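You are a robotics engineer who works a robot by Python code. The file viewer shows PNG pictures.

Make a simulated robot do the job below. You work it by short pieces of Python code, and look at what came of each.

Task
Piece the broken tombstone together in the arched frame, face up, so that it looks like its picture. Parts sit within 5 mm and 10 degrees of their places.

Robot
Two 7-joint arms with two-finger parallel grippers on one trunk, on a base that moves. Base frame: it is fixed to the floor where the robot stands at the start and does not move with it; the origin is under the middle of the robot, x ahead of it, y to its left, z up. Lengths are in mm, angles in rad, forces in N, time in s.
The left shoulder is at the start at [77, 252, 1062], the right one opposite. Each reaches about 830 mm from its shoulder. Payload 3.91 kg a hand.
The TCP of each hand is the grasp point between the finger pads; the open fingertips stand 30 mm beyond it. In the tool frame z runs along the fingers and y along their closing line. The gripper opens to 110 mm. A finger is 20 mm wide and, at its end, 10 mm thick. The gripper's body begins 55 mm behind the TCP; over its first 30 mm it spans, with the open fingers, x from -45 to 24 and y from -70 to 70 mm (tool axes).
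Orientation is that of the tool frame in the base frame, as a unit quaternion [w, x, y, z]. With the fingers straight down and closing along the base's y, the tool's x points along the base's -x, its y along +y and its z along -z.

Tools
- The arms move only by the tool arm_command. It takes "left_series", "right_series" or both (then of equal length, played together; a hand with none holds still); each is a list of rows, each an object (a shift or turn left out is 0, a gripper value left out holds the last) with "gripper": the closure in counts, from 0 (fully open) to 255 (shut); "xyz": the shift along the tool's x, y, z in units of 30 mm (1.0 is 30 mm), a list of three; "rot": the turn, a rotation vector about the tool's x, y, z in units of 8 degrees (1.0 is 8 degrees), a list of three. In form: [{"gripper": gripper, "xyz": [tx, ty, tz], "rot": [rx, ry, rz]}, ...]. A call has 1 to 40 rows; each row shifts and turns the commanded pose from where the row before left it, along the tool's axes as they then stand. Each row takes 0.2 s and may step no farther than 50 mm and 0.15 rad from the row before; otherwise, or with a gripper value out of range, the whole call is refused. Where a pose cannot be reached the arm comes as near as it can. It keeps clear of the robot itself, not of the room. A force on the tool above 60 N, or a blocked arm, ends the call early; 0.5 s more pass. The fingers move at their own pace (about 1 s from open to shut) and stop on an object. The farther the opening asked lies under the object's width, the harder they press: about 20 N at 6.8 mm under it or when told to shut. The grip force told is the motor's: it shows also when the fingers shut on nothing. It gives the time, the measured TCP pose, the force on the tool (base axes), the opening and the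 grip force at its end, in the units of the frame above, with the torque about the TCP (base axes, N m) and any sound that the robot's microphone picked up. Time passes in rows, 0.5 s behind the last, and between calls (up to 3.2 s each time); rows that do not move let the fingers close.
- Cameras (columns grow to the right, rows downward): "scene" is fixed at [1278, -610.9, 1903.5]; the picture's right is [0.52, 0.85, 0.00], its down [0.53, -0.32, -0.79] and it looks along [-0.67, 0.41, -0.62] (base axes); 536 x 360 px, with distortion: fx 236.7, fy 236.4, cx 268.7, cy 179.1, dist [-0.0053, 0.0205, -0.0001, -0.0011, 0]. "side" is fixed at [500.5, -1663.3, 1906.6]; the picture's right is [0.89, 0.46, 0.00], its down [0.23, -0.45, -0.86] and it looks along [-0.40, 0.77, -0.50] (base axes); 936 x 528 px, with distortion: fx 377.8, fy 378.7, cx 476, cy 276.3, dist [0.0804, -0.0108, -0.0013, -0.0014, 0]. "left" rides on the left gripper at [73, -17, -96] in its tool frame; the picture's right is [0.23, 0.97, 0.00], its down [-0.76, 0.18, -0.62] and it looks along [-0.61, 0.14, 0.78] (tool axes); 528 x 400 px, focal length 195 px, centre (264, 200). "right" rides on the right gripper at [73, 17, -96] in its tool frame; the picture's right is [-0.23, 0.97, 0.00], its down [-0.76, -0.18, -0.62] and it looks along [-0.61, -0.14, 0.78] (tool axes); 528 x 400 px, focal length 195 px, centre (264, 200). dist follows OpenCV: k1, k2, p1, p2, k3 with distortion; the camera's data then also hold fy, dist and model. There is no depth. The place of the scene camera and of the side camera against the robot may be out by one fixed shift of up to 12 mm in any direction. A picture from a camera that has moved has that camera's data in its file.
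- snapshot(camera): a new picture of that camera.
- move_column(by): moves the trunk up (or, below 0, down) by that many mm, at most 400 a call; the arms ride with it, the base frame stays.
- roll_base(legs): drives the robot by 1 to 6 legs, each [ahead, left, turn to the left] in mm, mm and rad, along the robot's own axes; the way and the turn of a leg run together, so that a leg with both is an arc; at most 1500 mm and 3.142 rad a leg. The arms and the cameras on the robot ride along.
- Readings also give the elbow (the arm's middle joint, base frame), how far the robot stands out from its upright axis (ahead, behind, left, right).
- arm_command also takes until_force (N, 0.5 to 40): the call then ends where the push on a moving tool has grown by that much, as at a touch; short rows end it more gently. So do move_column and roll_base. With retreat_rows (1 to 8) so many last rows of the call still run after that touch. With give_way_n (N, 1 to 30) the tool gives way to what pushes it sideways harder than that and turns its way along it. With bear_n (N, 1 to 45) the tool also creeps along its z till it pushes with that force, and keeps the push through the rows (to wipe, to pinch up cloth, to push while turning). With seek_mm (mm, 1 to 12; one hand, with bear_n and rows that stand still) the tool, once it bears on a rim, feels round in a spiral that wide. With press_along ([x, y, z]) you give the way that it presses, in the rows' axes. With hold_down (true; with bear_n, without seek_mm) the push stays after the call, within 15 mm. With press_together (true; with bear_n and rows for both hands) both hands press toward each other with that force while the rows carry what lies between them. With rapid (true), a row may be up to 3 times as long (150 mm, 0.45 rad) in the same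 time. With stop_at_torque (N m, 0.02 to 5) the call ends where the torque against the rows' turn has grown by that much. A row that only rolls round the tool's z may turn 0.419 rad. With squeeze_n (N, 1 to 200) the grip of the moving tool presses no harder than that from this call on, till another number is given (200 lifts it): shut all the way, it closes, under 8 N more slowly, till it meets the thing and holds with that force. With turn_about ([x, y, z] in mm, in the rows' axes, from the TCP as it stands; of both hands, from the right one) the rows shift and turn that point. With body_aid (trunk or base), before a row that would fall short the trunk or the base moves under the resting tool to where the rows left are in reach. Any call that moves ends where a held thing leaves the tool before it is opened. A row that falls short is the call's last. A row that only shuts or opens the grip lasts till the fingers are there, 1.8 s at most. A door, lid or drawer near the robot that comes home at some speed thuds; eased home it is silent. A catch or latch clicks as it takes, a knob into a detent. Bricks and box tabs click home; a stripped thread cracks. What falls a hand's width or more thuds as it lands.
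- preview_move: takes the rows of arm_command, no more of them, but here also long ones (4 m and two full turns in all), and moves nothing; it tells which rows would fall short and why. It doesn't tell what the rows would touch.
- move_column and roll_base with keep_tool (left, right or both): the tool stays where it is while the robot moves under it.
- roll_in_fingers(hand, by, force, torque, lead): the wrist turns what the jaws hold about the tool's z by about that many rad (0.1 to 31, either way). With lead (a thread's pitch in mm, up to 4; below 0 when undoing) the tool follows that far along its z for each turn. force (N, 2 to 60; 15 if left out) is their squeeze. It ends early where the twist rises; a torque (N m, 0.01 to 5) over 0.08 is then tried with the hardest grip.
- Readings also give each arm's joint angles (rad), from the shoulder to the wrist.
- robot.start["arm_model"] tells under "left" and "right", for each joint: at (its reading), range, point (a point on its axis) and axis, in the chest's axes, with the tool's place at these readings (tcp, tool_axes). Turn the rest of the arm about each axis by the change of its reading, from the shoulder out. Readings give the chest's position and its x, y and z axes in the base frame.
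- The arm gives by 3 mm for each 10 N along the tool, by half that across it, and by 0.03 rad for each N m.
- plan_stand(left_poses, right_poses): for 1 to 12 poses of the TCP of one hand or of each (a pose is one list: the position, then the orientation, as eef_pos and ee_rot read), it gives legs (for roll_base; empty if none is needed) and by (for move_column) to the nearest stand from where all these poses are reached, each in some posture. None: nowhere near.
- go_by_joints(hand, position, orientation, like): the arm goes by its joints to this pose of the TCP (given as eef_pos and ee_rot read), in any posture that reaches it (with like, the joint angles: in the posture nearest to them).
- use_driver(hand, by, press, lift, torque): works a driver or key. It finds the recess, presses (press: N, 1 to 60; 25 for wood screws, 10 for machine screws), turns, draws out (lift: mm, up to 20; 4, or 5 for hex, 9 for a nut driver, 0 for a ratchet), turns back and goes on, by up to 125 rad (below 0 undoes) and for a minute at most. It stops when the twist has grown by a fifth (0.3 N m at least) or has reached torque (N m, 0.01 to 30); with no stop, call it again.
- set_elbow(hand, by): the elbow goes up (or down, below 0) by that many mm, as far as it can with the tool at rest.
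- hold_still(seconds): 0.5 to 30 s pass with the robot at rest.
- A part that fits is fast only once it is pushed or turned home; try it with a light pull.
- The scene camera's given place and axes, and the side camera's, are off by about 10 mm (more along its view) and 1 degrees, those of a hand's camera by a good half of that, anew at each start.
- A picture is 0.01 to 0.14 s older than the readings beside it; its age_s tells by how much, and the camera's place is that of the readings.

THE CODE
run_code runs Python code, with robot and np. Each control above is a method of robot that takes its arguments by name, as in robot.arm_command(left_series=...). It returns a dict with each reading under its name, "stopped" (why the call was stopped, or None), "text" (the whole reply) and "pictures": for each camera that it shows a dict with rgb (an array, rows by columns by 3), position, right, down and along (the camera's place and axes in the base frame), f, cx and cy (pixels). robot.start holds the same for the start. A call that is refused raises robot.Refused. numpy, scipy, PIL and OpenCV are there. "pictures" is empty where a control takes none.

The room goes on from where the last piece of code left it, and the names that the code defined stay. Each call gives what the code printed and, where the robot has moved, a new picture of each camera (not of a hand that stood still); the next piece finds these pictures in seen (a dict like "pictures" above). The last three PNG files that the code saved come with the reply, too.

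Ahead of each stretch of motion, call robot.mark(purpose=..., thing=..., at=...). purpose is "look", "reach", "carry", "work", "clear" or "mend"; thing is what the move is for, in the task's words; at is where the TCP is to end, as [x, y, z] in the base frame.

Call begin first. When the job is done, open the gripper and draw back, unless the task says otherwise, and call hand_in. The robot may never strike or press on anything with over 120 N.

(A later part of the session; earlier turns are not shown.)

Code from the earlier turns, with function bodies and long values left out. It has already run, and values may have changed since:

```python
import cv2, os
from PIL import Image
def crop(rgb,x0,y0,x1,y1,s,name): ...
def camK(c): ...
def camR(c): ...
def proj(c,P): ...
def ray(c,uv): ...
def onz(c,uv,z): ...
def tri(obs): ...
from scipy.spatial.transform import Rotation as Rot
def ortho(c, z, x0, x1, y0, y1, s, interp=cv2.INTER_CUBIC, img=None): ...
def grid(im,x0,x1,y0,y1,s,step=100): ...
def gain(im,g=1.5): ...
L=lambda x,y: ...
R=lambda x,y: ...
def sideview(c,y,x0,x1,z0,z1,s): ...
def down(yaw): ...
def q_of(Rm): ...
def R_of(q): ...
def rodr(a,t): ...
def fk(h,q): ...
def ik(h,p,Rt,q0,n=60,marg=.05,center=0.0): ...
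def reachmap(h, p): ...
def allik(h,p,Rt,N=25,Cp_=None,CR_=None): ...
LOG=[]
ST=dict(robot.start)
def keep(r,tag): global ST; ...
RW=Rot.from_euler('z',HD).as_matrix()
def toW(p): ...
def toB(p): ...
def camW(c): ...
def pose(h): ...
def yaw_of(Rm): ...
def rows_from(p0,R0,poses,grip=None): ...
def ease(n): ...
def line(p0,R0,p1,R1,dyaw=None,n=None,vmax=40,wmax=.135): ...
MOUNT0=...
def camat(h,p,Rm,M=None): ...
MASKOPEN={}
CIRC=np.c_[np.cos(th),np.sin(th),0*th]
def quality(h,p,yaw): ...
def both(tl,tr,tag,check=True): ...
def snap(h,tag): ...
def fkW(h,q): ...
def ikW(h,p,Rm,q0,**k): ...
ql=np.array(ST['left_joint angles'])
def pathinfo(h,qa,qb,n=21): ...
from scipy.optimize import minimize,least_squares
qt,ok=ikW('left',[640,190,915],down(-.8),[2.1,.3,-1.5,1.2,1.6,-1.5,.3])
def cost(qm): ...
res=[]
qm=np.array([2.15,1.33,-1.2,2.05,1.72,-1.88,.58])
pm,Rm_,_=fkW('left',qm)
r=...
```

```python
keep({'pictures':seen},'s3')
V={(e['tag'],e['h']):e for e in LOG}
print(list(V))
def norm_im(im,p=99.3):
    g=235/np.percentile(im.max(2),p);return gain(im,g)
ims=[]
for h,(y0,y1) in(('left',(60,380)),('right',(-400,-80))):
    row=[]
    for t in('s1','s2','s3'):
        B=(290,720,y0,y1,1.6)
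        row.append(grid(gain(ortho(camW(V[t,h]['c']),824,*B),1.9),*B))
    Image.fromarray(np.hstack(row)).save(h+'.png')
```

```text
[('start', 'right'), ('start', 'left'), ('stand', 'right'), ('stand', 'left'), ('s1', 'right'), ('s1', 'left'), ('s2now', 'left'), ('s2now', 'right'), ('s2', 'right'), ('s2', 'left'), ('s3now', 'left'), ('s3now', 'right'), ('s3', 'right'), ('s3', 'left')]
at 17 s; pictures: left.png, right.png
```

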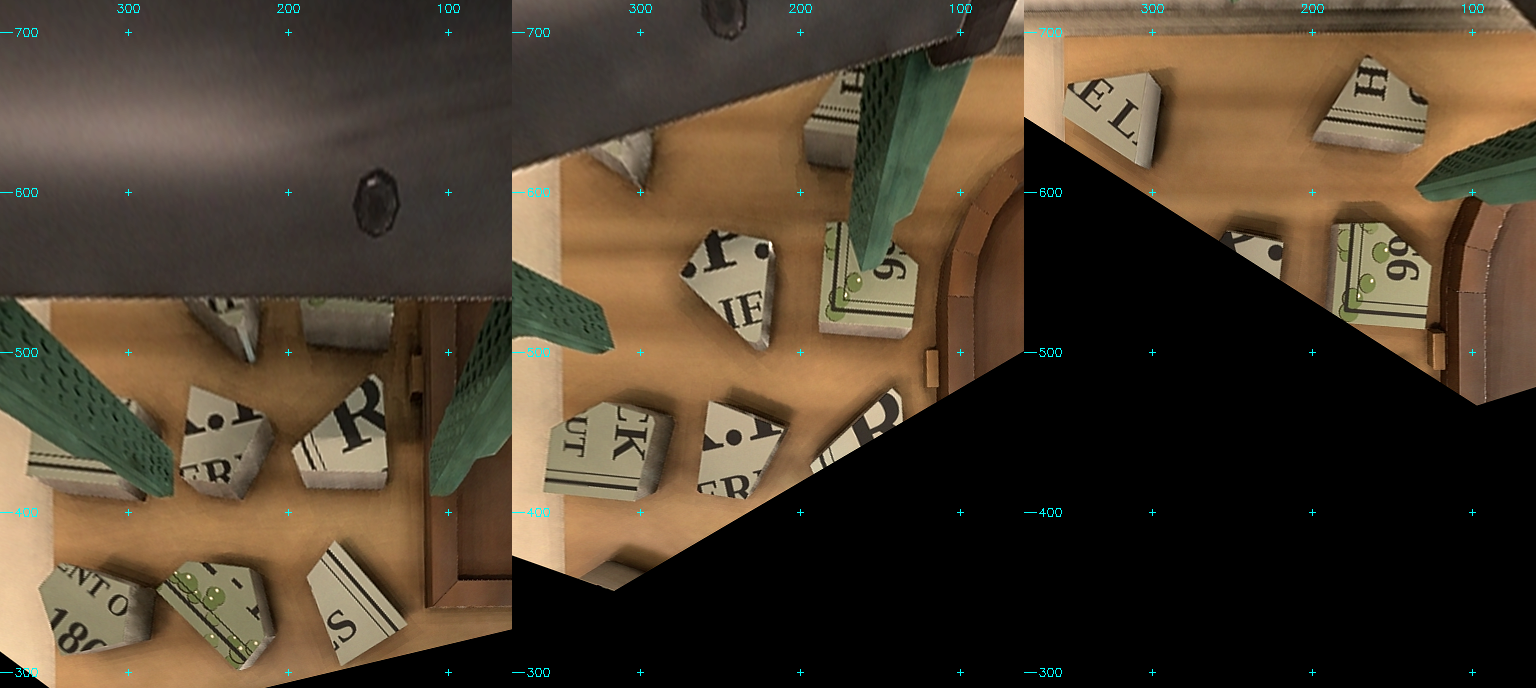

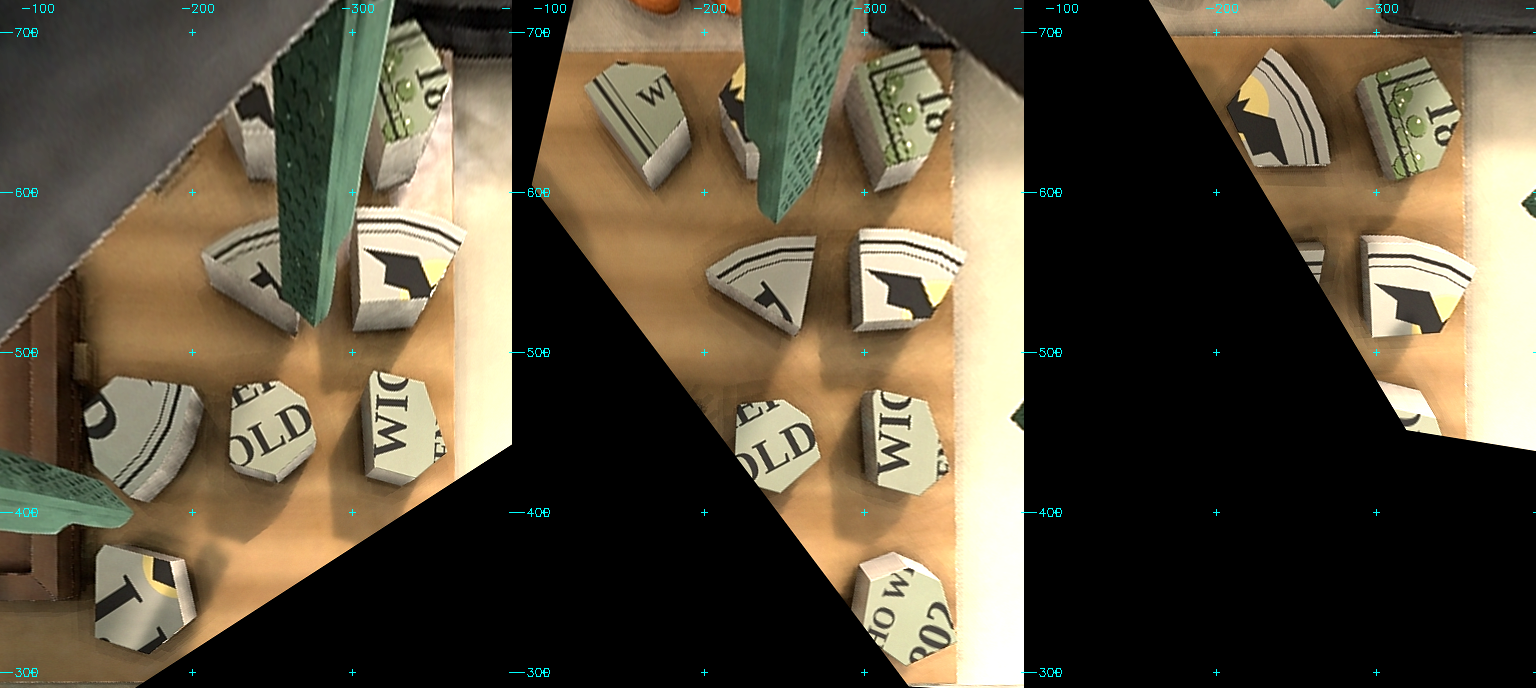

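```python
PC={'L1':('s1','left',(340,325)),'L2':('s1','left',(337,245)),'L3':('s1','left',(343,158)),'L4':('s2','left',(440,325)),'L5':('s2','left',(440,240)),'L6':('s1','left',(452,167)),
'L7':('s2','left',(540,243)),'L8':('s3','left',(548,155)),'L9':('s3','left',(648,325)),'L10':('s3','left',(658,160)),
'R1':('s1','right',(345,-170)),'R2':('s2','right',(338,-328)),'R3':('s1','right',(447,-168)),'R4':('s1','right',(452,-250)),'R5':('s2','right',(445,-326)),'R6':('s2','right',(543,-238)),
'R7':('s3','right',(542,-325)),'R8':('s2','right',(648,-160)),'R9':('s3','right',(652,-240)),'R10':('s3','right',(648,-323))}
def sheet(names,fn,s=5,hw=50,cols=3):
    T=[]
    for n in names:
        t,h,(u,v)=PC[n]
        im=ortho(camW(V[t,h]['c']),824,u-hw,u+hw,v-hw,v+hw,s,cv2.INTER_LANCZOS4)
        im=gain(im,215/np.percentile(im[150:350,150:350].max(2),90))
        for k in range(0,2*hw*s,50):
            cv2.line(im,(k,0),(k,6),(0,255,255),1);cv2.line(im,(0,k),(6,k),(0,255,255),1)
        cv2.putText(im,n,(10,28),0,.7,(255,255,0),2);T.append(im)
    while len(T)%cols:T.append(0*T[0])
    Image.fromarray(np.vstack([np.hstack(T[i:i+cols]) for i in range(0,len(T),cols)])).save(fn)
N=list(PC)
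sheet(N[:6],'a.png');sheet(N[6:12],'b.png')
```

```text
at 17 s; pictures: a.png, b.png
```

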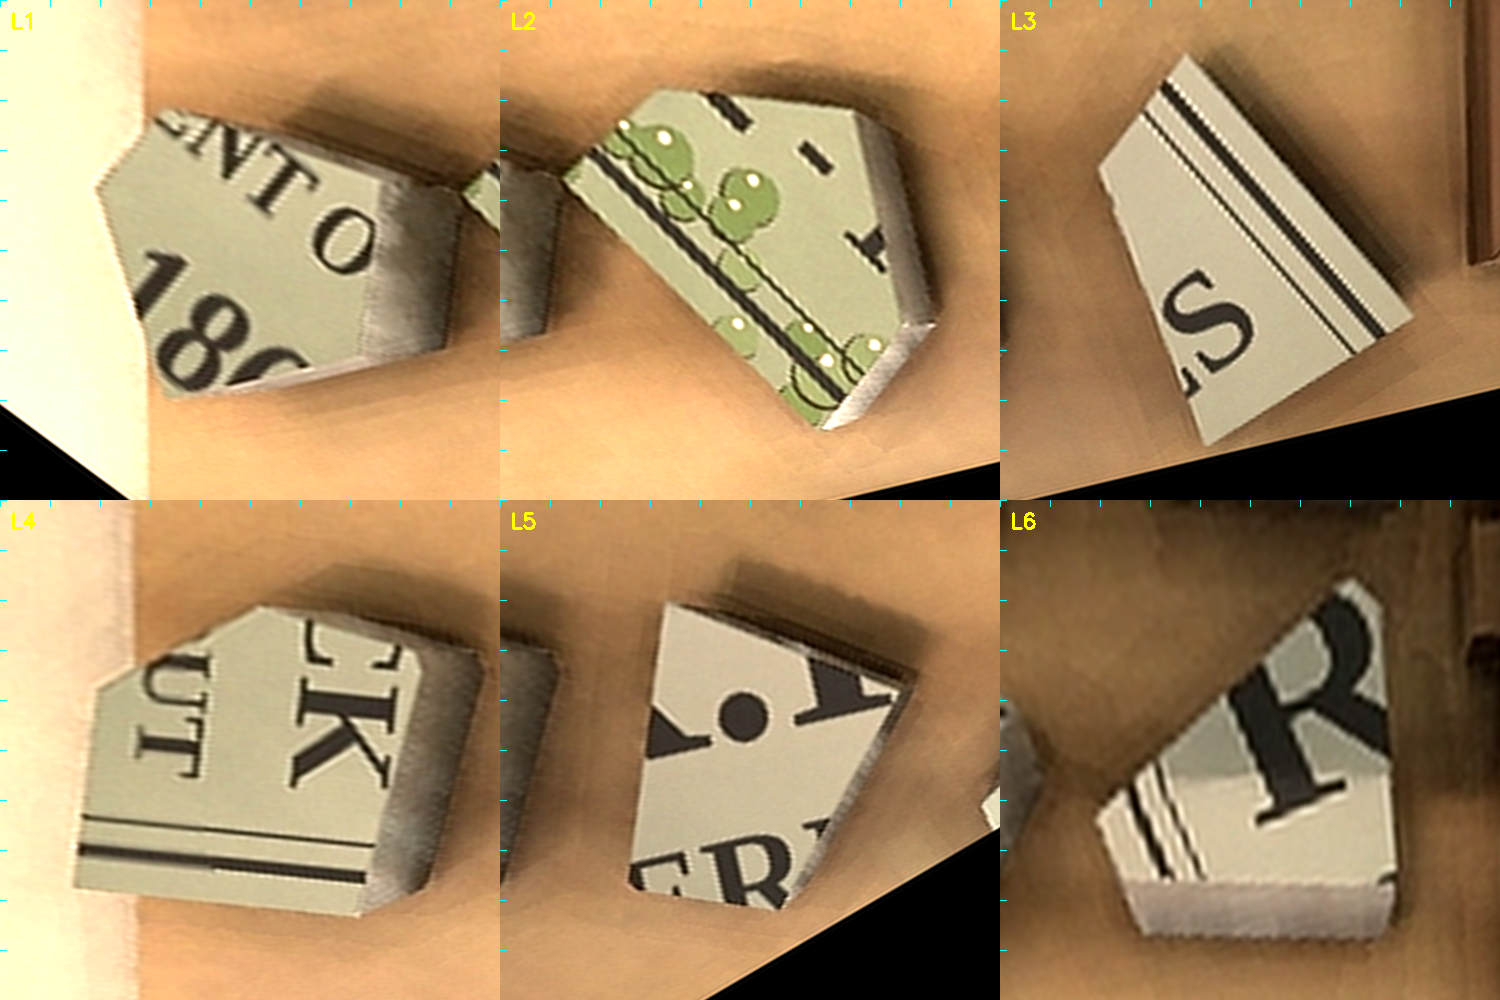

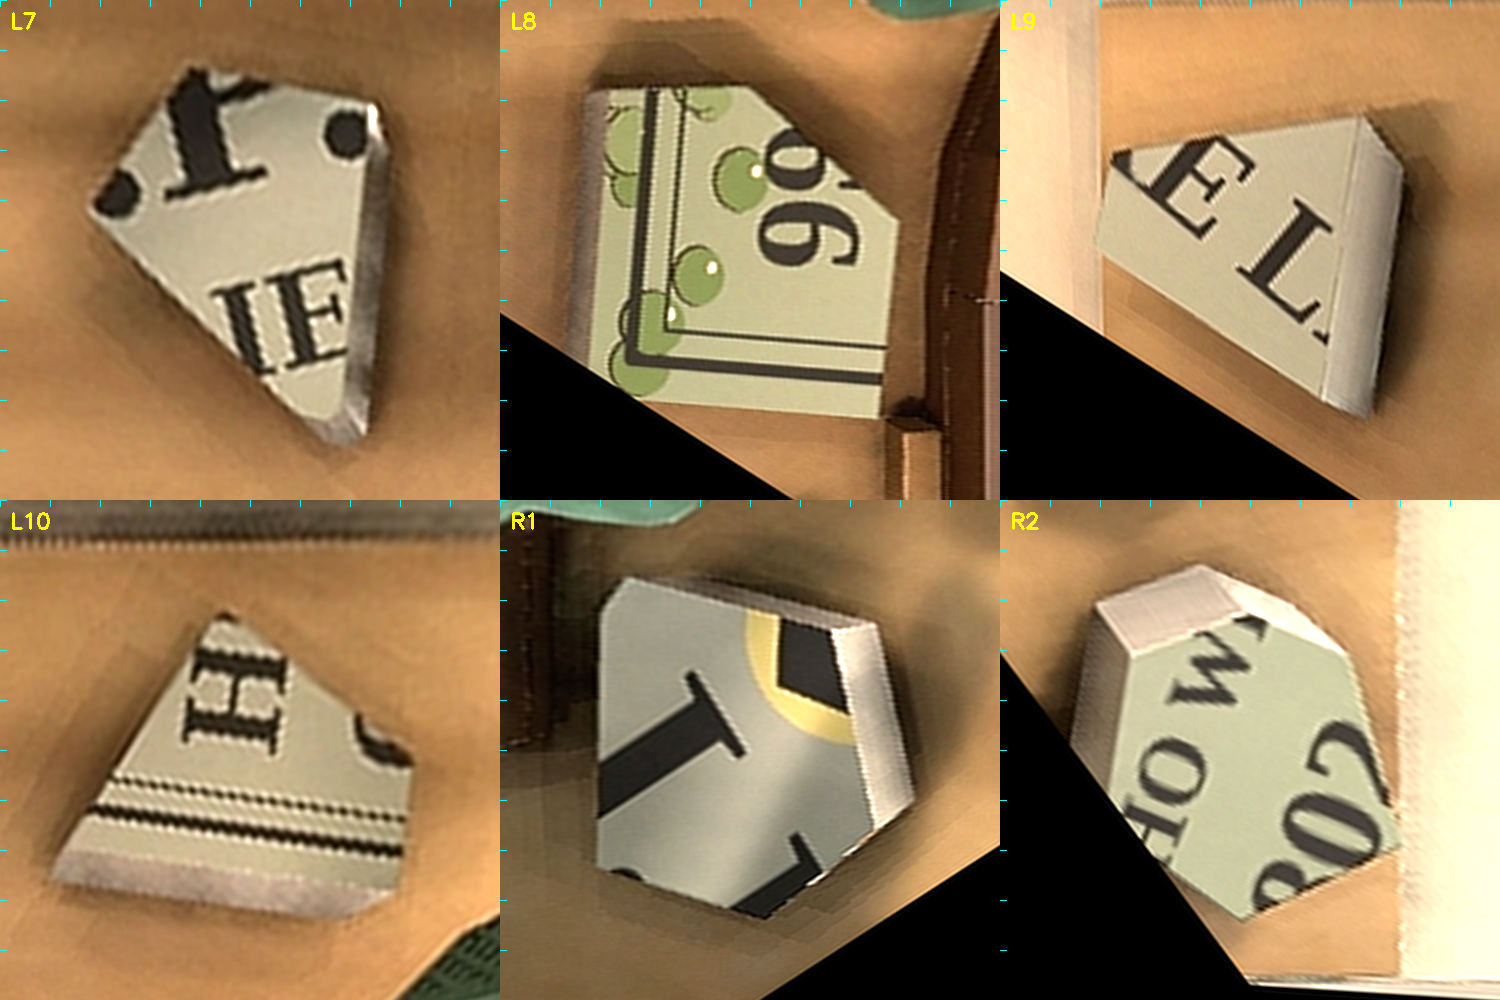

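```python
sheet(N[12:16],'c.png',cols=2);sheet(N[16:],'d.png',cols=2)
```

```text
at 17 s; pictures: c.png, d.png
```

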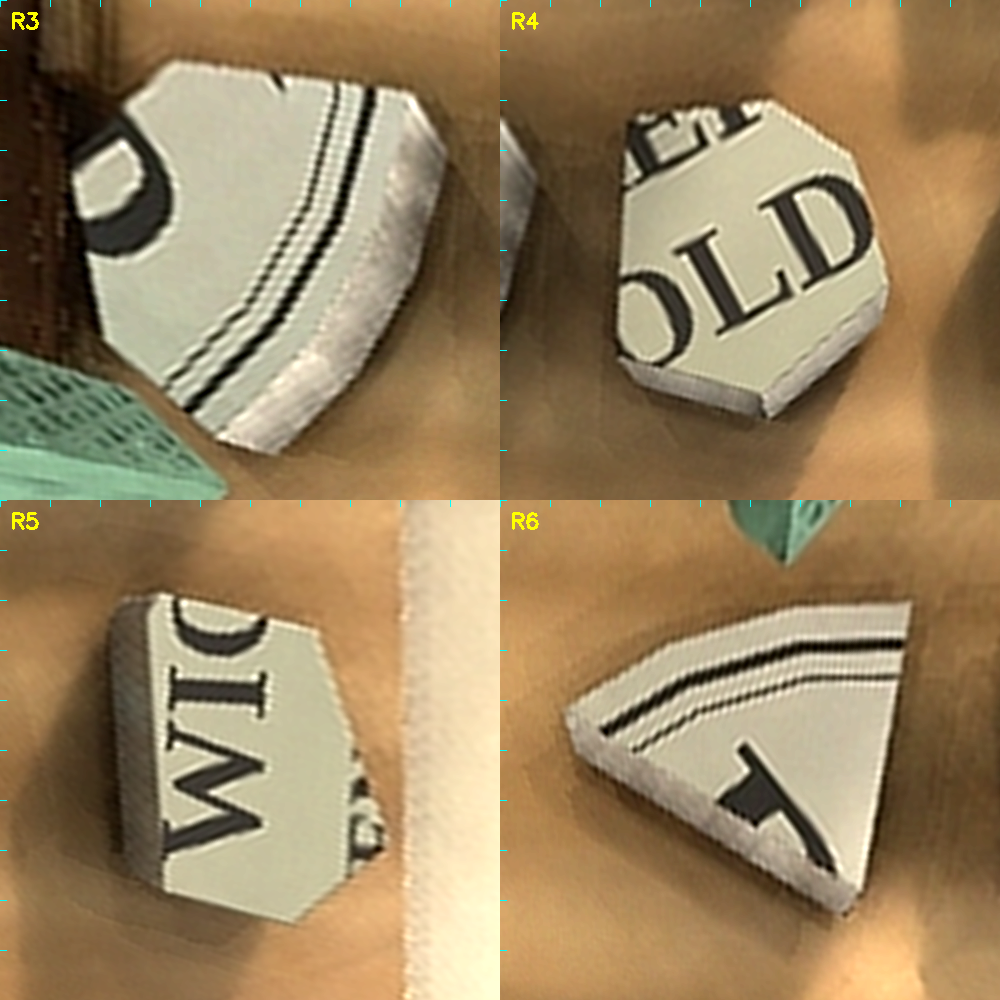

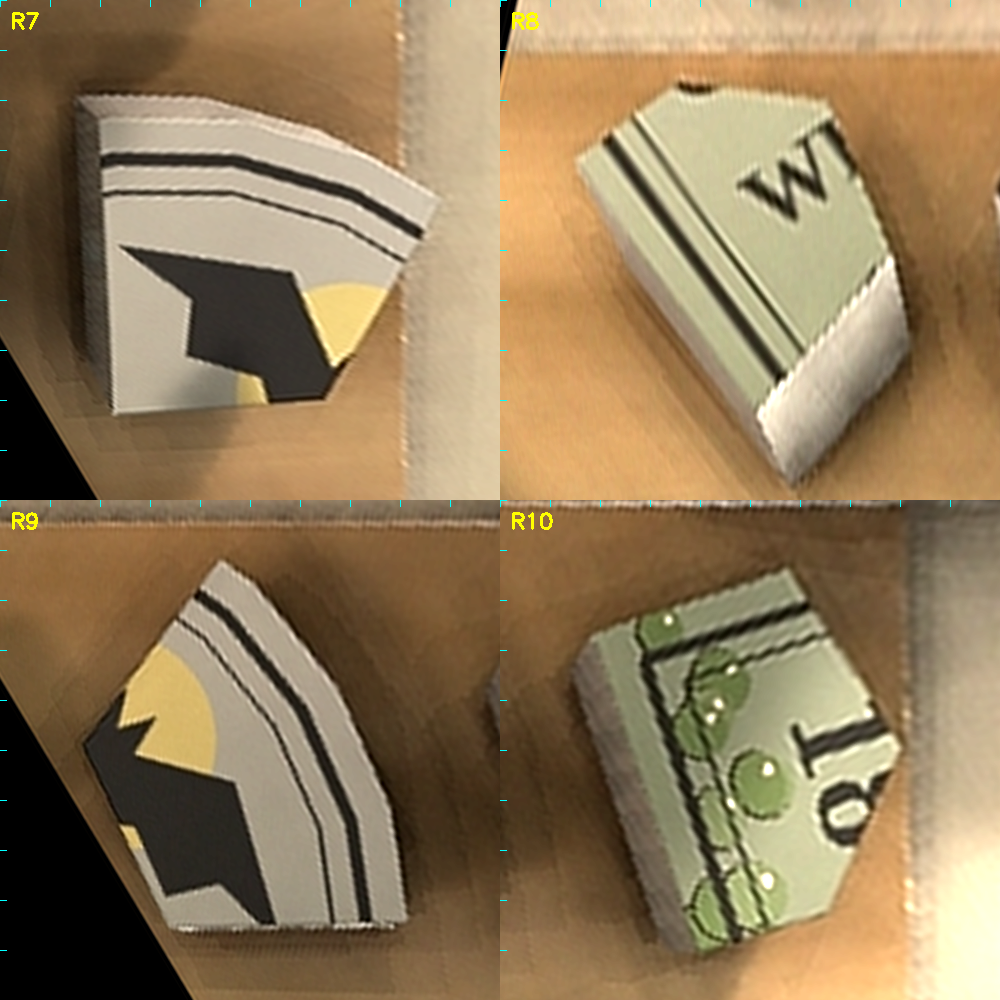

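```python
TR={'L1':[(165,108),(378,180),(360,358),(168,398),(97,188)],'L2':[(158,88),(355,110),(402,325),(322,430),(62,180)],'L3':[(186,54),(413,317),(207,445),(97,168)],
'L4':[(262,106),(402,139),(420,162),(358,416),(75,385),(97,190)],'L5':[(168,102),(400,185),(278,409),(140,393),(129,380)],'L6':[(348,77),(383,106),(396,384),(127,381),(97,318)],
'L7':[(193,67),(368,100),(342,402),(315,422),(86,210)],'L8':[(107,88),(248,85),(398,220),(380,418),(85,398)],'L9':[(113,153),(360,115),(320,398),(96,248)],'L10':[(218,108),(235,115),(415,252),(398,393),(70,348)],
'R1':[(130,78),(332,128),(373,332),(268,418),(98,365),(101,110)],'R2':[(132,157),(247,112),(347,157),(400,345),(243,420),(104,322)],'R3':[(172,60),(408,92),(372,230),(298,352),(215,437),(104,338),(70,150)],
'R4':[(130,115),(270,100),(351,156),(385,287),(262,393),(117,355)],'R5':[(160,92),(318,130),(388,350),(296,423),(165,390),(147,108)],'R6':[(67,207),(170,145),(295,107),(411,102),(360,388)],
'R7':[(100,117),(240,118),(370,160),(441,200),(326,400),(114,414)],'R8':[(180,82),(330,103),(392,252),(256,413),(77,163)],'R9':[(222,60),(245,75),(335,185),(392,310),(408,422),(170,427),(83,243)],'R10':[(288,68),(403,248),(328,412),(200,452),(90,135)]}
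PIX={}
for n,pts in TR.items():
    t,h,(u,v)=PC[n];pts=np.array(pts,float)[::-1]
    P=np.c_[u+50-(pts[:,1]+.5)/5,v+50-(pts[:,0]+.5)/5,np.full(len(pts),824.)]
    PIX[n]=proj(camW(V[t,h]['c']),P)
from scipy import ndimage as ndi
MOUNT0={h:(t,Rot.from_matrix(Rc).as_matrix()) for h,(t,Rc) in MOUNT0.items()}
def toolpose(e):
    c=camW(e['c']);t,Rc=MOUNT0[e['h']];A=Rot.from_matrix(camR(c)).as_matrix()
    Rm=A.T@Rc;return c['position']-Rm@t,Rm
for k,e in V.items():
    p,Rm=toolpose(e);print(k,(p-toW(e['p'])).round(2),(1000*Rot.from_matrix(Rm@(RW.T@e['R']).T).as_rotvec()).round(1))
CAL={'left':np.zeros(6),'right':np.zeros(6)}
def mount(h,x):
    t,Rc=MOUNT0[h];return t+x[:3],Rc@Rot.from_rotvec(x[3:]/1000).as_matrix().T
def cam_of(e,cal=None,d=None):
    if 'tp' not in e: e['tp']=toolpose(e)
    p,Rm=e['tp'];h=e['h']
    if d is not None: p=p+d[:3];Rm=Rot.from_rotvec(d[3:]/1000).as_matrix()@Rm
    c=camat(h,p,Rm,{h:mount(h,(cal or CAL)[h])});c['rgb']=e['c']['rgb'];return c
def inpoly(poly,pts,m=0):
    # convex, counter-clockwise; distance inside
    E=np.roll(poly,-1,0)-poly;Nn=np.c_[-E[:,1],E[:,0]]/np.linalg.norm(E,axis=1)[:,None]
    return (((pts[:,None,:]-poly[None])*Nn[None]).sum(2)).min(1)>m
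def area(p): return .5*(p[:,0]*np.roll(p[:,1],-1)-p[:,1]*np.roll(p[:,0],-1)).sum()
def centroid(p):
    q=np.roll(p,-1,0);w=p[:,0]*q[:,1]-p[:,1]*q[:,0];return ((p+q)*w[:,None]).sum(0)/(3*w.sum())
def gray(e):
    if 'g' not in e: e['g']=e['c']['rgb'].astype(np.float32).mean(2)
    return e['g']
def samp(g,uv): return ndi.map_coordinates(g,[uv[:,1],uv[:,0]],order=1,mode='nearest')
def visible(e,uv):
    ok=(uv[:,0]>2)&(uv[:,0]<525)&(uv[:,1]>2)&(uv[:,1]<397)
    m=e.get('mask',MASKOPEN[e['h']])
    ok[ok]=m[uv[ok,1].astype(int),uv[ok,0].astype(int)]==0;return ok
ZT=828.
def polyW(n,z=None,cal=None):
    t,h,_=PC[n];return onz(cam_of(V[t,h],cal),PIX[n],ZT if z is None else z)[:,:2]
print([round(area(polyW(n))) for n in N],sum(area(polyW(n)) for n in N))
```

```text
('start', 'right') [ 0.11 -1.51 -1.05] [ 0.4 -1.6 -2.3]
('start', 'left') [ 0.9  -0.04 -0.33] [-3.1  0.9 -2.2]
('stand', 'right') [ 1.21 -0.1  -2.24] [0.8 0.4 1.9]
('stand', 'left') [1.47 0.   0.4 ] [-0.2 -0.1  0. ]
('s1', 'right') [ 0.89 -0.35 -0.51] [-1.9  3.5 -1.4]
('s1', 'left') [-1.6  -0.14 -1.19] [1.3 1.5 2.5]
('s2now', 'left') [2.23 0.37 1.69] [-0.4  0.9  1.7]
('s2now', 'right') [ 0.41 -0.56 -0.84] [-1.6  0.9  0.6]
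('s2', 'right') [ 0.41 -0.56 -0.84] [-1.6  0.9  0.6]
('s2', 'left') [2.23 0.37 1.69] [-0.4  0.9  1.7]
('s3now', 'left') [ 0.14 -0.08  0.95] [-0.2 -0.5 -1.9]
('s3now', 'right') [ 0.73  0.04 -1.34] [-1.   2.6  0.3]
('s3', 'right') [ 0.73  0.04 -1.34] [-1.   2.6  0.3]
('s3', 'left') [ 0.14 -0.08  0.95] [-0.2 -0.5 -1.9]
[2197, 2557, 2301, 3083, 2031, 2194, 2316, 3275, 1762, 2230, 2760, 2412, 3161, 2294, 2218, 2064, 2955, 2279, 2906, 2836] 49832.329972489904
at 17 s; pictures: none, as the robot has not moved
```

```python
VW=[V[t,h] for t in('start','stand','s1','s2','s3') for h in('left','right')]
def rot2(a): return np.array([[np.cos(a),-np.sin(a)],[np.sin(a),np.cos(a)]])
def inner(poly,m=2.5,st=1.):
    lo=poly.min(0);hi=poly.max(0)
    G=np.stack(np.meshgrid(np.arange(lo[0],hi[0],st),np.arange(lo[1],hi[1],st),indexing='ij'),-1).reshape(-1,2)
    return G[inpoly(poly,G,m)]
def P3(xy,z): return np.c_[xy,np.full(len(xy),z)]
def ncc(a,b):
    a=a-a.mean();b=b-b.mean();return a@b/np.sqrt((a@a)*(b@b)+1e-9)
def gblur(e,s):
    k=('gb',round(s,1))
    if k not in e: e[k]=ndi.gaussian_filter(gray(e),k[1]) if k[1]>0 else gray(e)
    return e[k]
def scale_at(c,p):
    uv=proj(c,np.array(p)+CIRC);return np.linalg.svd(uv-uv.mean(0),compute_uv=False)/np.sqrt(6)
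def match(n,e,rad=14):
    t,h,_=PC[n];e0=V[t,h];c0=cam_of(e0);c=cam_of(e);poly=polyW(n);G=inner(poly,2.,1.);ctr=G.mean(0)
    ok=visible(e,proj(c,P3(G,ZT)))&visible(e0,proj(c0,P3(G,ZT)))
    if ok.mean()<.7: return None
    G=G[ok];s0=scale_at(c0,[*ctr,ZT]);s1=scale_at(c,[*ctr,ZT])
    if s1[1]<.25: return None
    r=np.sqrt(s0.prod()/s1.prod())
    g0=gblur(e0,.5*np.sqrt(max(r*r-1,0))+.4);g1=gblur(e,.5*np.sqrt(max(1/r/r-1,0))+.4)
    T=samp(g0,proj(c0,P3(G,ZT)));Gs=G[::3];Ts=T[::3]
    bs=max((ncc(Ts,samp(g1,proj(c,P3(Gs+[a,b],ZT)))),a,b) for a in np.arange(-rad,rad+1,1.5) for b in np.arange(-rad,rad+1,1.5))
    D=(G-ctr)/25;Bq=np.c_[np.ones(len(G)),D]
    def W(x,D,G): return G+x[:2]+D@x[2:6].reshape(2,2)
    A=np.c_[Bq*T[:,None],np.ones(len(G))];Qm,_=np.linalg.qr(A)
    def f(x):
        I=samp(g1,proj(c,P3(W(x,D,G),ZT)));I=(I-I.mean())/I.std()
        return np.r_[I-Qm@(Qm.T@I),x[2:]*.5]
    o=least_squares(f,[bs[1],bs[2],0,0,0,0],diff_step=None,x_scale=1.,loss='soft_l1',f_scale=.5)
    q=np.sqrt(np.mean(o.fun[:-4]**2))
    Hs=o.jac.T@o.jac;cov=np.linalg.inv(Hs[:2,:2])*q*q*8
    K=G.mean(0)+np.array([[0,0.]]);DK=(K-ctr)/25
    return dict(n=n,e0=e0,e=e,uv0=proj(c0,P3(K,ZT)),uv=proj(c,P3(W(o.x,DK,K),ZT)),q=q,x=o.x,sd=np.sqrt(np.linalg.eigvalsh(cov)))
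def allmatch(rad):
    MS=[]
    for n in N:
        for e in VW:
            if e is V[PC[n][0],PC[n][1]]: continue
            m=match(n,e,rad)
            if m: MS.append(m)
    return MS
MS=allmatch(15)
for m in MS: print(m['n'],m['e']['tag'],m['e']['h'],round(m['q'],2),m['x'].round(1),m['sd'].round(2))
```

```text
L1 start left 0.41 [ 7.4 -1.5 -0.1 -0.  -0.  -0. ] [0.02 0.05]
L1 stand left 0.29 [ 4.1 -8.6  0.  -0.1  0.1 -0.2] [0.02 0.03]
L1 stand right 0.23 [ -0.  -12.8  -0.2  -0.    0.   -0.1] [0.01 0.02]
L2 start left 0.31 [ 7.6 -0.  -0.  -0.   0.1 -0. ] [0.01 0.02]
L2 stand left 0.26 [ 3.9 -6.3 -0.1  0.   0.2 -0.1] [0.01 0.02]
L2 stand right 0.28 [ -1.  -10.5  -0.2  -0.    0.2  -0.4] [0.01 0.02]
L3 start left 0.39 [ 7.5  1.5 -0.   0.   0.  -0. ] [0.02 0.03]
L3 start right 0.39 [ 1.6 -4.6 -0.  -0.   0.  -0. ] [0.01 0.03]
L3 stand left 0.2 [ 3.4 -4.6 -0.   0.   0.1 -0.1] [0.01 0.01]
L3 stand right 0.3 [-1.4 -8.  -0.2 -0.1  0.1 -0.1] [0.01 0.02]
L4 stand right 0.33 [  3.1 -11.3  -0.5  -0.    0.1  -0.3] [0.01 0.04]
L5 start left 0.3 [12.9  2.8 -0.1 -0.   0.1 -0.1] [0.02 0.05]
L5 start right 0.23 [ 5.4 -5.2 -0.3 -0.   0.1 -0.1] [0.02 0.03]
L5 stand left 0.19 [ 8.4 -3.9 -0.3 -0.   0.  -0.1] [0.01 0.02]
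L5 stand right 0.25 [ 2.7 -8.1 -0.3 -0.   0.1 -0.1] [0.01 0.03]
L5 s1 left 0.2 [ 6.6  3.1 -0.   0.   0.  -0.1] [0.01 0.02]
L6 start left 0.31 [ 5.7  0.3  0.   0.1  0.  -0. ] [0.01 0.04]
L6 start right 0.28 [-1.5 -6.  -0.   0.   0.1 -0. ] [0.02 0.03]
L6 stand left 0.26 [ 1.4 -5.6 -0.   0.1  0.  -0.1] [0.02 0.03]
L6 stand right 0.3 [-4.4 -9.2 -0.   0.   0.1 -0.2] [0.03 0.04]
L7 start right 0.35 [ 0.  -7.3 -0.  -0.1  0.  -0.1] [0.02 0.04]
L8 start right 0.5 [-1.5 -4.4 -0.  -0.   0.  -0. ] [0.01 0.02]
L8 stand left 0.41 [ 4.3 -3.1 -0.  -0.   0.  -0. ] [0.02 0.02]
L8 s2 left 0.24 [-2.1 -0.2  0.2 -0.   0.  -0. ] [0.   0.01]
L10 stand right 0.54 [-8.8 -7.5 -0.1  0.   0.  -0. ] [0.05 0.06]
R1 start left 0.37 [ 5.5  0.1 -0.   0.2  0.2 -0.1] [0.02 0.05]
R1 start right 0.42 [-1.2 -1.8 -0.2 -0.1  0.1  0. ] [0.02 0.03]
R1 stand right 0.36 [-4.1 -7.1 -0.1  0.   0.2 -0.1] [0.03 0.04]
R2 start right 0.47 [ 9.  -1.5  0.  -0.   0.  -0. ] [0.02 0.05]
R2 stand right 0.3 [ 5.6 -7.8 -0.2 -0.  -0.  -0.1] [0.02 0.03]
R3 start right 0.32 [-4.5 -1.5 -0.  -0.  -0.  -0. ] [0.01 0.03]
R3 stand right 0.37 [-7.1 -6.4 -0.  -0.  -0.  -0. ] [0.02 0.04]
R4 start left 0.56 [ 3.1  1.4 -0.  -0.1 -0.  -0.1] [0.02 0.03]
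R4 start right 0.44 [-4.4  0.1 -0.   0.   0.  -0.1] [0.02 0.03]
R4 stand right 0.28 [-7.2 -4.5 -0.4  0.   0.  -0.4] [0.02 0.03]
R4 s2 right 0.21 [-9.1  5.4 -0.   0.   0.  -0. ] [0.02 0.03]
R5 start left 0.3 [12.8 -1.4 -0.2  0.  -0.   0.1] [0.02 0.03]
R5 start right 0.38 [ 4.5 -3.  -0.  -0.   0.   0. ] [0.02 0.03]
R5 stand right 0.32 [ 1.6 -7.5 -0.   0.   0.  -0. ] [0.01 0.04]
R5 s1 right 0.2 [ 9.4 -5.9  0.  -0.  -0.   0. ] [0.01 0.02]
R7 s1 right 0.24 [16.2 -8.8  0.  -0.  -0.   0. ] [0.03 0.03]
R7 s2 right 0.22 [ 5.8 -1.6 -0.2 -0.   0.   0. ] [0.01 0.02]
R10 s2 right 0.25 [ 4.7 -1.6 -0.   0.  -0.1 -0. ] [0.01 0.02]
at 17 s; pictures: none, as the robot has not moved
```

```python
def gray(e):
    if 'g64' not in e: e['g64']=e['c']['rgb'].astype(float).mean(2)
    return e['g64']
def gblur(e,s):
    k=('gb64',round(s,1))
    if k not in e: e[k]=ndi.gaussian_filter(gray(e),k[1]) if k[1]>0 else gray(e)
    return e[k]
def gn(f,x0,steps,iters=15,hub=None,tol=.02):
    x=np.array(x0,float);steps=np.broadcast_to(steps,x.shape).astype(float);lam=1e-4
    def cst(r): return (r*r).sum() if hub is None else (2*hub*hub*(np.sqrt(1+(r/hub)**2)-1)).sum()
    r=f(x);c=cst(r)
    for it in range(iters):
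        J=np.stack([(f(x+d)-f(x-d))/2 for d in np.diag(steps)],1)
        w=np.ones(len(r)) if hub is None else 1/np.sqrt(1+(r/hub)**2)
        H=J.T@(J*w[:,None]);g=J.T@(w*r);done=True
        for k in range(6):
            dx=-np.linalg.solve(H+lam*np.diag(np.diag(H))+1e-12*np.eye(len(x)),g)
            r2=f(x+dx*steps);c2=cst(r2)
            if c2<c: x=x+dx*steps;r=r2;c=c2;lam=max(lam/5,1e-6);done=np.abs(dx).max()<tol;break
            lam=lam*10+1e-3
        if done:break
    return x,r,H/np.outer(steps,steps)
def match(n,e,rad=14):
    t,h,_=PC[n];e0=V[t,h];c0=cam_of(e0,d=e0.get('d'));c=cam_of(e,d=e.get('d'));poly=onz(c0,PIX[n],ZT)[:,:2];G=inner(poly,2.,1.);ctr=G.mean(0)
    ok=visible(e,proj(c,P3(G,ZT)))&visible(e0,proj(c0,P3(G,ZT)))
    if ok.mean()<.5: return None
    G=G[ok];s0=scale_at(c0,[*ctr,ZT]);s1=scale_at(c,[*ctr,ZT]);ctr=G.mean(0)
    if s1[1]<.25: return None
    r=np.sqrt(s0.prod()/s1.prod())
    g0=gblur(e0,.5*np.sqrt(max(r*r-1,0))+.4);g1=gblur(e,.5*np.sqrt(max(1/r/r-1,0))+.4)
    T=samp(g0,proj(c0,P3(G,ZT)));Gs=G[::3];Ts=T[::3]
    bs=max((ncc(Ts,samp(g1,proj(c,P3(Gs+[a,b],ZT)))),a,b) for a in np.arange(-rad,rad+.1,1.5) for b in np.arange(-rad,rad+.1,1.5))
    D=(G-ctr)/25;Bq=np.c_[np.ones(len(G)),D]
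    def W(x,D,G): return G+x[:2]+x[2]*D+x[3]*D@rot2(np.pi/2).T
    A=np.c_[Bq*T[:,None],np.ones(len(G))];Qm,_=np.linalg.qr(A)
    def f(x):
        I=samp(g1,proj(c,P3(W(x,D,G),ZT)));I=(I-I.mean())/I.std()
        return np.r_[I-Qm@(Qm.T@I),x[2:]*.5]
    x,rr,H=gn(f,[bs[1],bs[2],0,0],.15,hub=.5)
    q=np.sqrt(np.mean(rr[:-2]**2))
    K=ctr+np.array([[12,0],[-12,0],[0,12],[0,-12.]]);DK=(K-ctr)/25
    return dict(n=n,e0=e0,e=e,uv0=proj(c0,P3(K,ZT)),uv=proj(c,P3(W(x,DK,K),ZT)),q=q,x=x,s=np.sqrt(s1.prod()),fr=ok.mean())
def bundle(MS,sp=.7,sr=1.2,src='cam'):
    for e in VW: e['tp']=toolpose(e) if src=='cam' else ((toW(e['p']),RW.T@e['R']) if src=='read' else ((toolpose(e)[0]+toW(e['p']))/2,toolpose(e)[1]))
    ix={id(e):i for i,e in enumerate(VW)}
    def f(x):
        cal={'left':x[:6],'right':x[6:12]};z=x[12];d=x[13:].reshape(-1,6)
        cs=[cam_of(e,cal,d[i]) for i,e in enumerate(VW)];out=[]
        for m in MS:
            a=onz(cs[ix[id(m['e0'])]],m['uv0'],z);b=onz(cs[ix[id(m['e'])]],m['uv'],z)
            out.append((a-b)[:,:2].ravel()/(.15+.2/m['s']))
        out.append((d/[sp,sp,sp,sr,sr,sr]).ravel());out.append(x[:12]/[4,4,4,8,8,8,4,4,4,8,8,8])
        return np.concatenate(out)
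    x,r,H=gn(f,np.r_[CAL['left'],CAL['right'],ZT,np.zeros(6*len(VW))],.1,iters=6,hub=2.)
    return x,r,np.sqrt(np.diag(np.linalg.inv(H)))
MS=[m for m in allmatch(18) if m['q']<.55]
for src in('cam','read'):
    x,r,sd=bundle(MS,src=src)
    print(src,len(MS),'cost',(r*r).sum().round(1),'L',x[:6].round(1),'R',x[6:12].round(1),'z',x[12].round(1),'sd',sd[:13].round(1));print(x[13:].reshape(-1,6).round(1))
```

```text
cam 47 cost 51.5 L [-4.9 -5.3 -0.4  5.   4.9  3. ] R [-3.7  2.1  0.5 -3.6 -7.  -3.2] z 835.9 sd [0.8 0.8 2.8 1.1 1.4 1.4 0.6 0.6 2.8 0.9 1.2 1.4 2.9]
[[ 0.2  0.2  0.4  0.5 -0.2  0.7]
 [ 0.   0.2 -0.  -0.4  0.3  0.2]
 [-0.5 -0.2 -0.2 -0.   0.4  0.5]
 [ 0.2 -0.1  0.7 -0.4 -0.4 -0.2]
 [ 0.9 -0.1  0.9 -0.4 -0.3 -0.4]
 [-0.2 -0.1 -0.3 -0.1  0.6  0.5]
 [-0.1  0.2 -0.6 -0.2 -0.  -0.7]
 [ 0.1  0.  -0.6  0.2 -0.5 -0.2]
 [-0.5 -0.  -0.4  0.   0.1 -0. ]
 [-0.1 -0.2  0.3 -0.  -0.1 -0.3]]
read 47 cost 65.7 L [-5.3 -5.7 -1.1  5.7  5.4  3.5] R [-4.   1.1  1.4 -5.  -6.6 -2.3] z 836.2 sd [0.8 0.8 2.9 1.1 1.4 1.4 0.6 0.6 2.9 0.9 1.2 1.4 2.9]
[[ 0.2 -0.   0.1 -0.6 -0.  -0.8]
 [ 0.1 -0.7 -0.  -0.6 -0.5 -1.5]
 [ 0.4  0.1 -0.2  0.2 -0.3  0.3]
 [ 0.8  0.2 -0.4 -0.2 -0.6  1.8]
 [-1.5 -0.  -0.5  0.3  0.5  1. ]
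 [-0.8 -0.3  0.2 -0.2  1.1 -0.4]
 [ 1.3  0.4  0.8  0.1  0.1 -0.2]
 [ 0.1 -0.1 -0.3  0.2 -0.   0.3]
 [-0.6  0.1 -0.1  0.   0.  -0.3]
 [-0.1  0.3  0.4  0.1  0.1 -0.1]]
at 17 s; pictures: none, as the robot has not moved
```

```python
x,r,sd=bundle(MS,src='cam');CAL={'left':x[:6],'right':x[6:12]};ZT=x[12]
for i,e in enumerate(VW): e['d']=x[13+6*i:19+6*i]
MS=[m for m in allmatch(4.5) if m['q']<.55]
for sp,sr in((.02,.05),(.3,.5),(.7,1.2)):
    x,r,sd=bundle(MS,sp,sr)
    print(sp,len(MS),'cost',(r*r).sum().round(1),(r[:8*len(MS)]**2).sum().round(1),'L',x[:6].round(1),'R',x[6:12].round(1),'z',x[12].round(1))
def toolcam(h,cal=None): return camat(h,np.zeros(3),np.eye(3),{h:mount(h,(cal or CAL)[h])})
def zoom(rgb,x0,y0,x1,y1,s,g=1.):
    return gain(cv2.resize(rgb[y0:y1,x0:x1],None,fx=s,fy=s,interpolation=cv2.INTER_LANCZOS4),g)
T=[]
for h,boxes in(('left',[(140,125,220,205),(320,160,400,240)]),('right',[(130,160,210,240),(320,125,400,205)])):
    c=toolcam(h);row=[]
    for b in boxes:
        im=zoom(V['s3',h]['c']['rgb'],*b,7,2.2)
        for sg in(-1,1):
            for P in([[10,55*sg,0],[10,55*sg,30],[-10,55*sg,30],[-10,55*sg,0]],[[10,55*sg,30],[10,65*sg,30],[10,65*sg,10]]):
                uv=(proj(c,P)+.5-b[:2])*7-.5
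                cv2.polylines(im,[np.round(uv).astype(np.int32)],False,(255,0,0),1)
        row.append(im)
    T.append(np.hstack(row))
Image.fromarray(np.vstack(T)).save('a.png')
```

```text
0.02 46 cost 659.0 390.3 L [-4.9 -5.4 -3.9  4.1  6.1  3.3] R [-3.5  2.8 -2.5 -2.4 -7.4 -3.8] z 838.8
0.3 46 cost 67.7 21.4 L [-4.9 -5.5 -0.5  4.4  4.8  2.8] R [-3.6  2.2  0.6 -3.5 -7.6 -3.2] z 835.9
0.7 46 cost 29.6 11.4 L [-5.  -5.5 -0.4  4.5  4.9  2.8] R [-3.6  2.   0.5 -3.8 -7.4 -3.1] z 836.0
at 17 s; pictures: a.png
```

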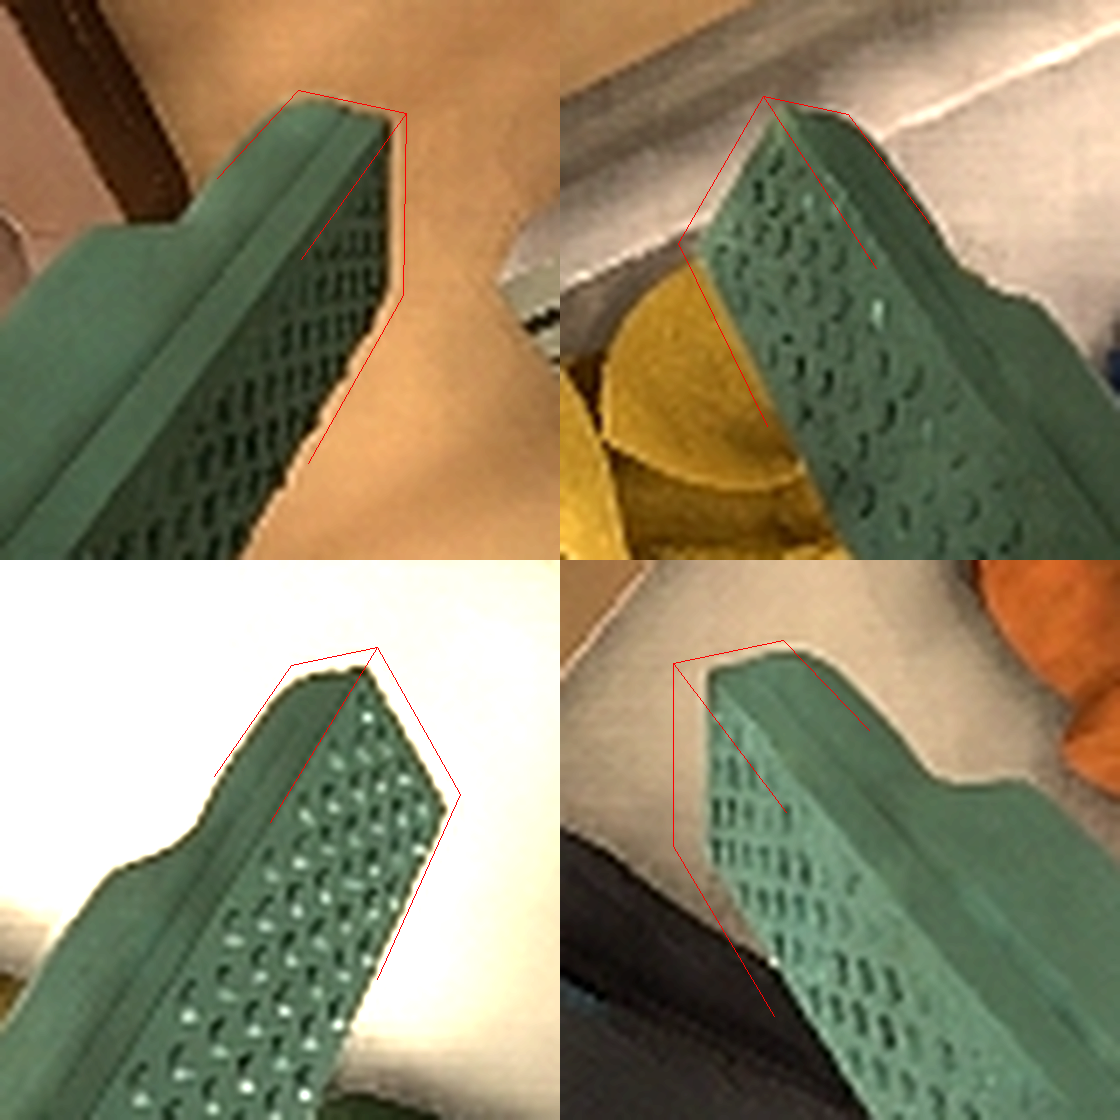

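```python
def zpx(b,x,y,s=7): return np.array([(x+.5)/s-.5+b[0],(y+.5)/s-.5+b[1]])
FT={'left':np.array([zpx((140,125),388,118),zpx((140,125),389,287),zpx((320,160),226,110),zpx((320,160),138,243)]),
    'right':np.array([zpx((130,160),365,108),zpx((130,160),446,250),zpx((320,125),148,112),zpx((320,125),149,298)])}
INTR=[194.8,264.,200.]
def camat(h,p,Rm,M=None):
    t,Rc=(M or MOUNT0)[h];A=Rc@Rm.T
    return dict(position=np.asarray(p,float)+Rm@t,right=A[0],down=A[1],along=A[2],f=INTR[0],cx=INTR[1],cy=INTR[2])
def ray(c,uv):
    uv=np.atleast_2d(np.asarray(uv,float))
    if 'dist' in c: n=cv2.undistortPoints(uv.reshape(-1,1,2),camK(c),np.asarray(c['dist'],float)).reshape(-1,2)
    else: n=(uv-[c['cx'],c['cy']])/c['f']
    d=np.c_[n,np.ones(len(n))]@camR(c)
    return d/np.linalg.norm(d,axis=1,keepdims=True)
def bundle(MS,sp=.45,sr=.8):
    ix={id(e):i for i,e in enumerate(VW)}
    def f(x):
        cal={'left':x[:6],'right':x[6:12]};z=x[12];d=x[14:].reshape(-1,6);w=x[13]
        cs=[cam_of(e,cal,d[i]) for i,e in enumerate(VW)];out=[]
        for m in MS:
            a=onz(cs[ix[id(m['e0'])]],m['uv0'],z);b=onz(cs[ix[id(m['e'])]],m['uv'],z)
            out.append((a-b)[:,:2].ravel()/(.1+.12/m['s']))
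        for h in FT: out.append((proj(toolcam(h,cal),[[w,-55,30],[-w,-55,30],[w,55,30],[-w,55,30]])-FT[h]).ravel()/.5)
        out.append((d/[sp,sp,sp,sr,sr,sr]).ravel());out.append(x[:12]/[4,4,4,8,8,8,4,4,4,8,8,8])
        return np.concatenate(out)
    x,r,H=gn(f,np.r_[CAL['left'],CAL['right'],ZT,10,np.zeros(6*len(VW))],.1,iters=6,hub=2.)
    return x,r,np.sqrt(np.diag(np.linalg.inv(H)))
for e in VW: e['tp']=toolpose(e)
for I in([194.8,264,200],[194.8,263.5,199.5],[196,263.5,199.5],[193.6,263.5,199.5]):
    INTR[:]=I;x,r,sd=bundle(MS)
    print(I,'cost',(r*r).sum().round(1),(r[:8*len(MS)]**2).sum().round(1),'L',x[:6].round(1),'R',x[6:12].round(1),'z,w',x[12:14].round(1),(r[8*len(MS):8*len(MS)+16]*.5).round(1))
print(sd[:14].round(2))
```

```text
[194.8, 264, 200] cost 121.8 28.8 L [-6.9 -5.2  4.2  4.4  5.6  4.5] R [-4.9  1.1  5.9 -4.5 -7.  -1.4] z,w [830.8   9.4] [ 0.5  0.1  0.   1.2 -0.3 -0.6  0.4  0.8  0.2  0.2  0.3  0.1 -0.9  0.7
 -1.4 -0.6]
[194.8, 263.5, 199.5] cost 110.8 25.5 L [-6.9 -5.5  4.4  5.1  6.4  5.3] R [-4.7  0.9  5.9 -4.5 -5.1 -0.8] z,w [831.1   9.4] [ 0.5  0.1  0.   1.2 -0.2 -0.7  0.5  0.7  0.3  0.2  0.4  0.1 -0.9  0.8
 -1.4 -0.5]
[196, 263.5, 199.5] cost 166.3 45.6 L [-6.1 -5.6  3.7  5.2  4.2  5.9] R [-3.7  1.3  5.2 -4.2 -6.9 -0.8] z,w [831.3   9.4] [ 0.7  0.1  0.2  1.2 -0.1 -0.8  0.6  0.5  0.3  0.3  0.4  0.2 -1.4  1.1
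 -1.8 -0.3]
[193.6, 263.5, 199.5] cost 118.8 34.4 L [-7.7 -5.3  5.1  5.   8.6  4.9] R [-5.7  0.6  6.7 -4.7 -3.3 -0.7] z,w [830.9   9.3] [ 0.2  0.1 -0.2  1.2 -0.3 -0.6  0.4  0.7  0.3  0.1  0.4  0.  -0.5  0.5
 -1.  -0.8]
[0.25 0.21 0.33 0.73 0.92 0.79 0.24 0.2  0.32 0.59 0.81 0.76 0.36 0.15]
at 17 s; pictures: none, as the robot has not moved
```

```python
INTR[:]=[194.8,263.5,199.5];x,r,sd=bundle(MS);CAL={'left':x[:6],'right':x[6:12]};ZT=x[12]
for i,e in enumerate(VW): e['d']=x[14+6*i:20+6*i]
def cm(e): return cam_of(e,d=e.get('d'))
PZ={}
for n in N:
    t,h,_=PC[n];e=V[t,h];p=onz(cm(e),PIX[n],ZT)[:,:2];c0=centroid(p)
    PZ[n]=dict(poly=p-c0,at=np.r_[c0,0.],src=[(e,np.r_[c0,0.],ZT)])
def tf(T,p): return np.asarray(p)@rot2(T[2]).T+np.asarray(T[:2])
def itf(T,p): return (np.asarray(p)-np.asarray(T[:2]))@rot2(T[2])
def comp(A,B): return np.r_[tf(A,B[:2]),A[2]+B[2]]
def inv(A): return np.r_[itf(A,[0,0.]),-A[2]]
G0={'R10':(-68,25,71),'L2':(0,20,44),'L8':(66,28,94),'R8':(-75,85,-38),'R2':(-28,62,-64),'L1':(22,62,38),'L4':(70,95,95),'R4':(-40,112,-27),'R5':(18,105,-92),'L10':(-76,135,-82),'L9':(5,145,47),'L3':(78,145,-41),'L5':(-25,160,-12),'L7':(45,160,-14),'L6':(-68,178,-25),'R6':(-65,215,53),'R1':(0,205,57),'R3':(62,205,195),'R7':(-25,245,32),'R9':(30,245,35)}
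# stone frame: first axis up the stone, second to the left
GO={n:np.array([Y,-X,np.radians(a)]) for n,(X,Y,a) in G0.items()}
def render(GO,s=4,ex=1.,lab=True,extra=None):
    x0,x1,y0,y1=-15,285*ex+5,-110*ex,110*ex;H=int((x1-x0)*s);W=int((y1-y0)*s)
    XX,YY=np.meshgrid(x1-(np.arange(H)+.5)/s,y1-(np.arange(W)+.5)/s,indexing='ij');Q=np.c_[XX.ravel(),YY.ravel()]
    im=np.full((H*W,3),(70,40,25),np.uint8);px=lambda p:np.c_[(y1-p[:,1])*s-.5,(x1-p[:,0])*s-.5]
    for n,T in GO.items():
        T=np.r_[T[:2]*ex,T[2]];i=np.where(np.abs(Q-T[:2]).max(1)<60)[0];q=itf(T,Q[i]);k=inpoly(PZ[n]['poly'],q);i=i[k];q=q[k]
        e,A,z=PZ[n]['src'][0];uv=proj(cm(e),P3(tf(A,q),z))
        col=np.stack([ndi.map_coordinates(e['c']['rgb'][...,j].astype(float),[uv[:,1],uv[:,0]],order=1,mode='nearest') for j in range(3)],1)
        im[i]=np.clip(col*200/np.percentile(col.mean(1),75),0,255)
    im=im.reshape(H,W,3).copy()
    if extra is not None: cv2.polylines(im,[np.round(px(extra)*16).astype(np.int32)],True,(0,255,255),1,cv2.LINE_AA,4)
    for n,T in GO.items():
        T=np.r_[T[:2]*ex,T[2]];P=tf(T,PZ[n]['poly'])
        cv2.putText(im,n,tuple(px(T[None,:2])[0].astype(int)-[15,0]),0,.6,(255,0,0),2)
        if lab:
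            M=(P+np.roll(P,-1,0))/2;M=M+(T[:2]-M)/np.linalg.norm(T[:2]-M,axis=1)[:,None]*3
            for j,m in enumerate(px(M)): cv2.putText(im,str(j),tuple(m.astype(int)+[-4,4]),0,.45,(0,0,255),2)
    return im
Image.fromarray(render(GO,3.2,1.2)).save('a.png')
print(sum(area(PZ[n]['poly']) for n in N))
```

```text
45377.61780439218
at 17 s; pictures: a.png
```

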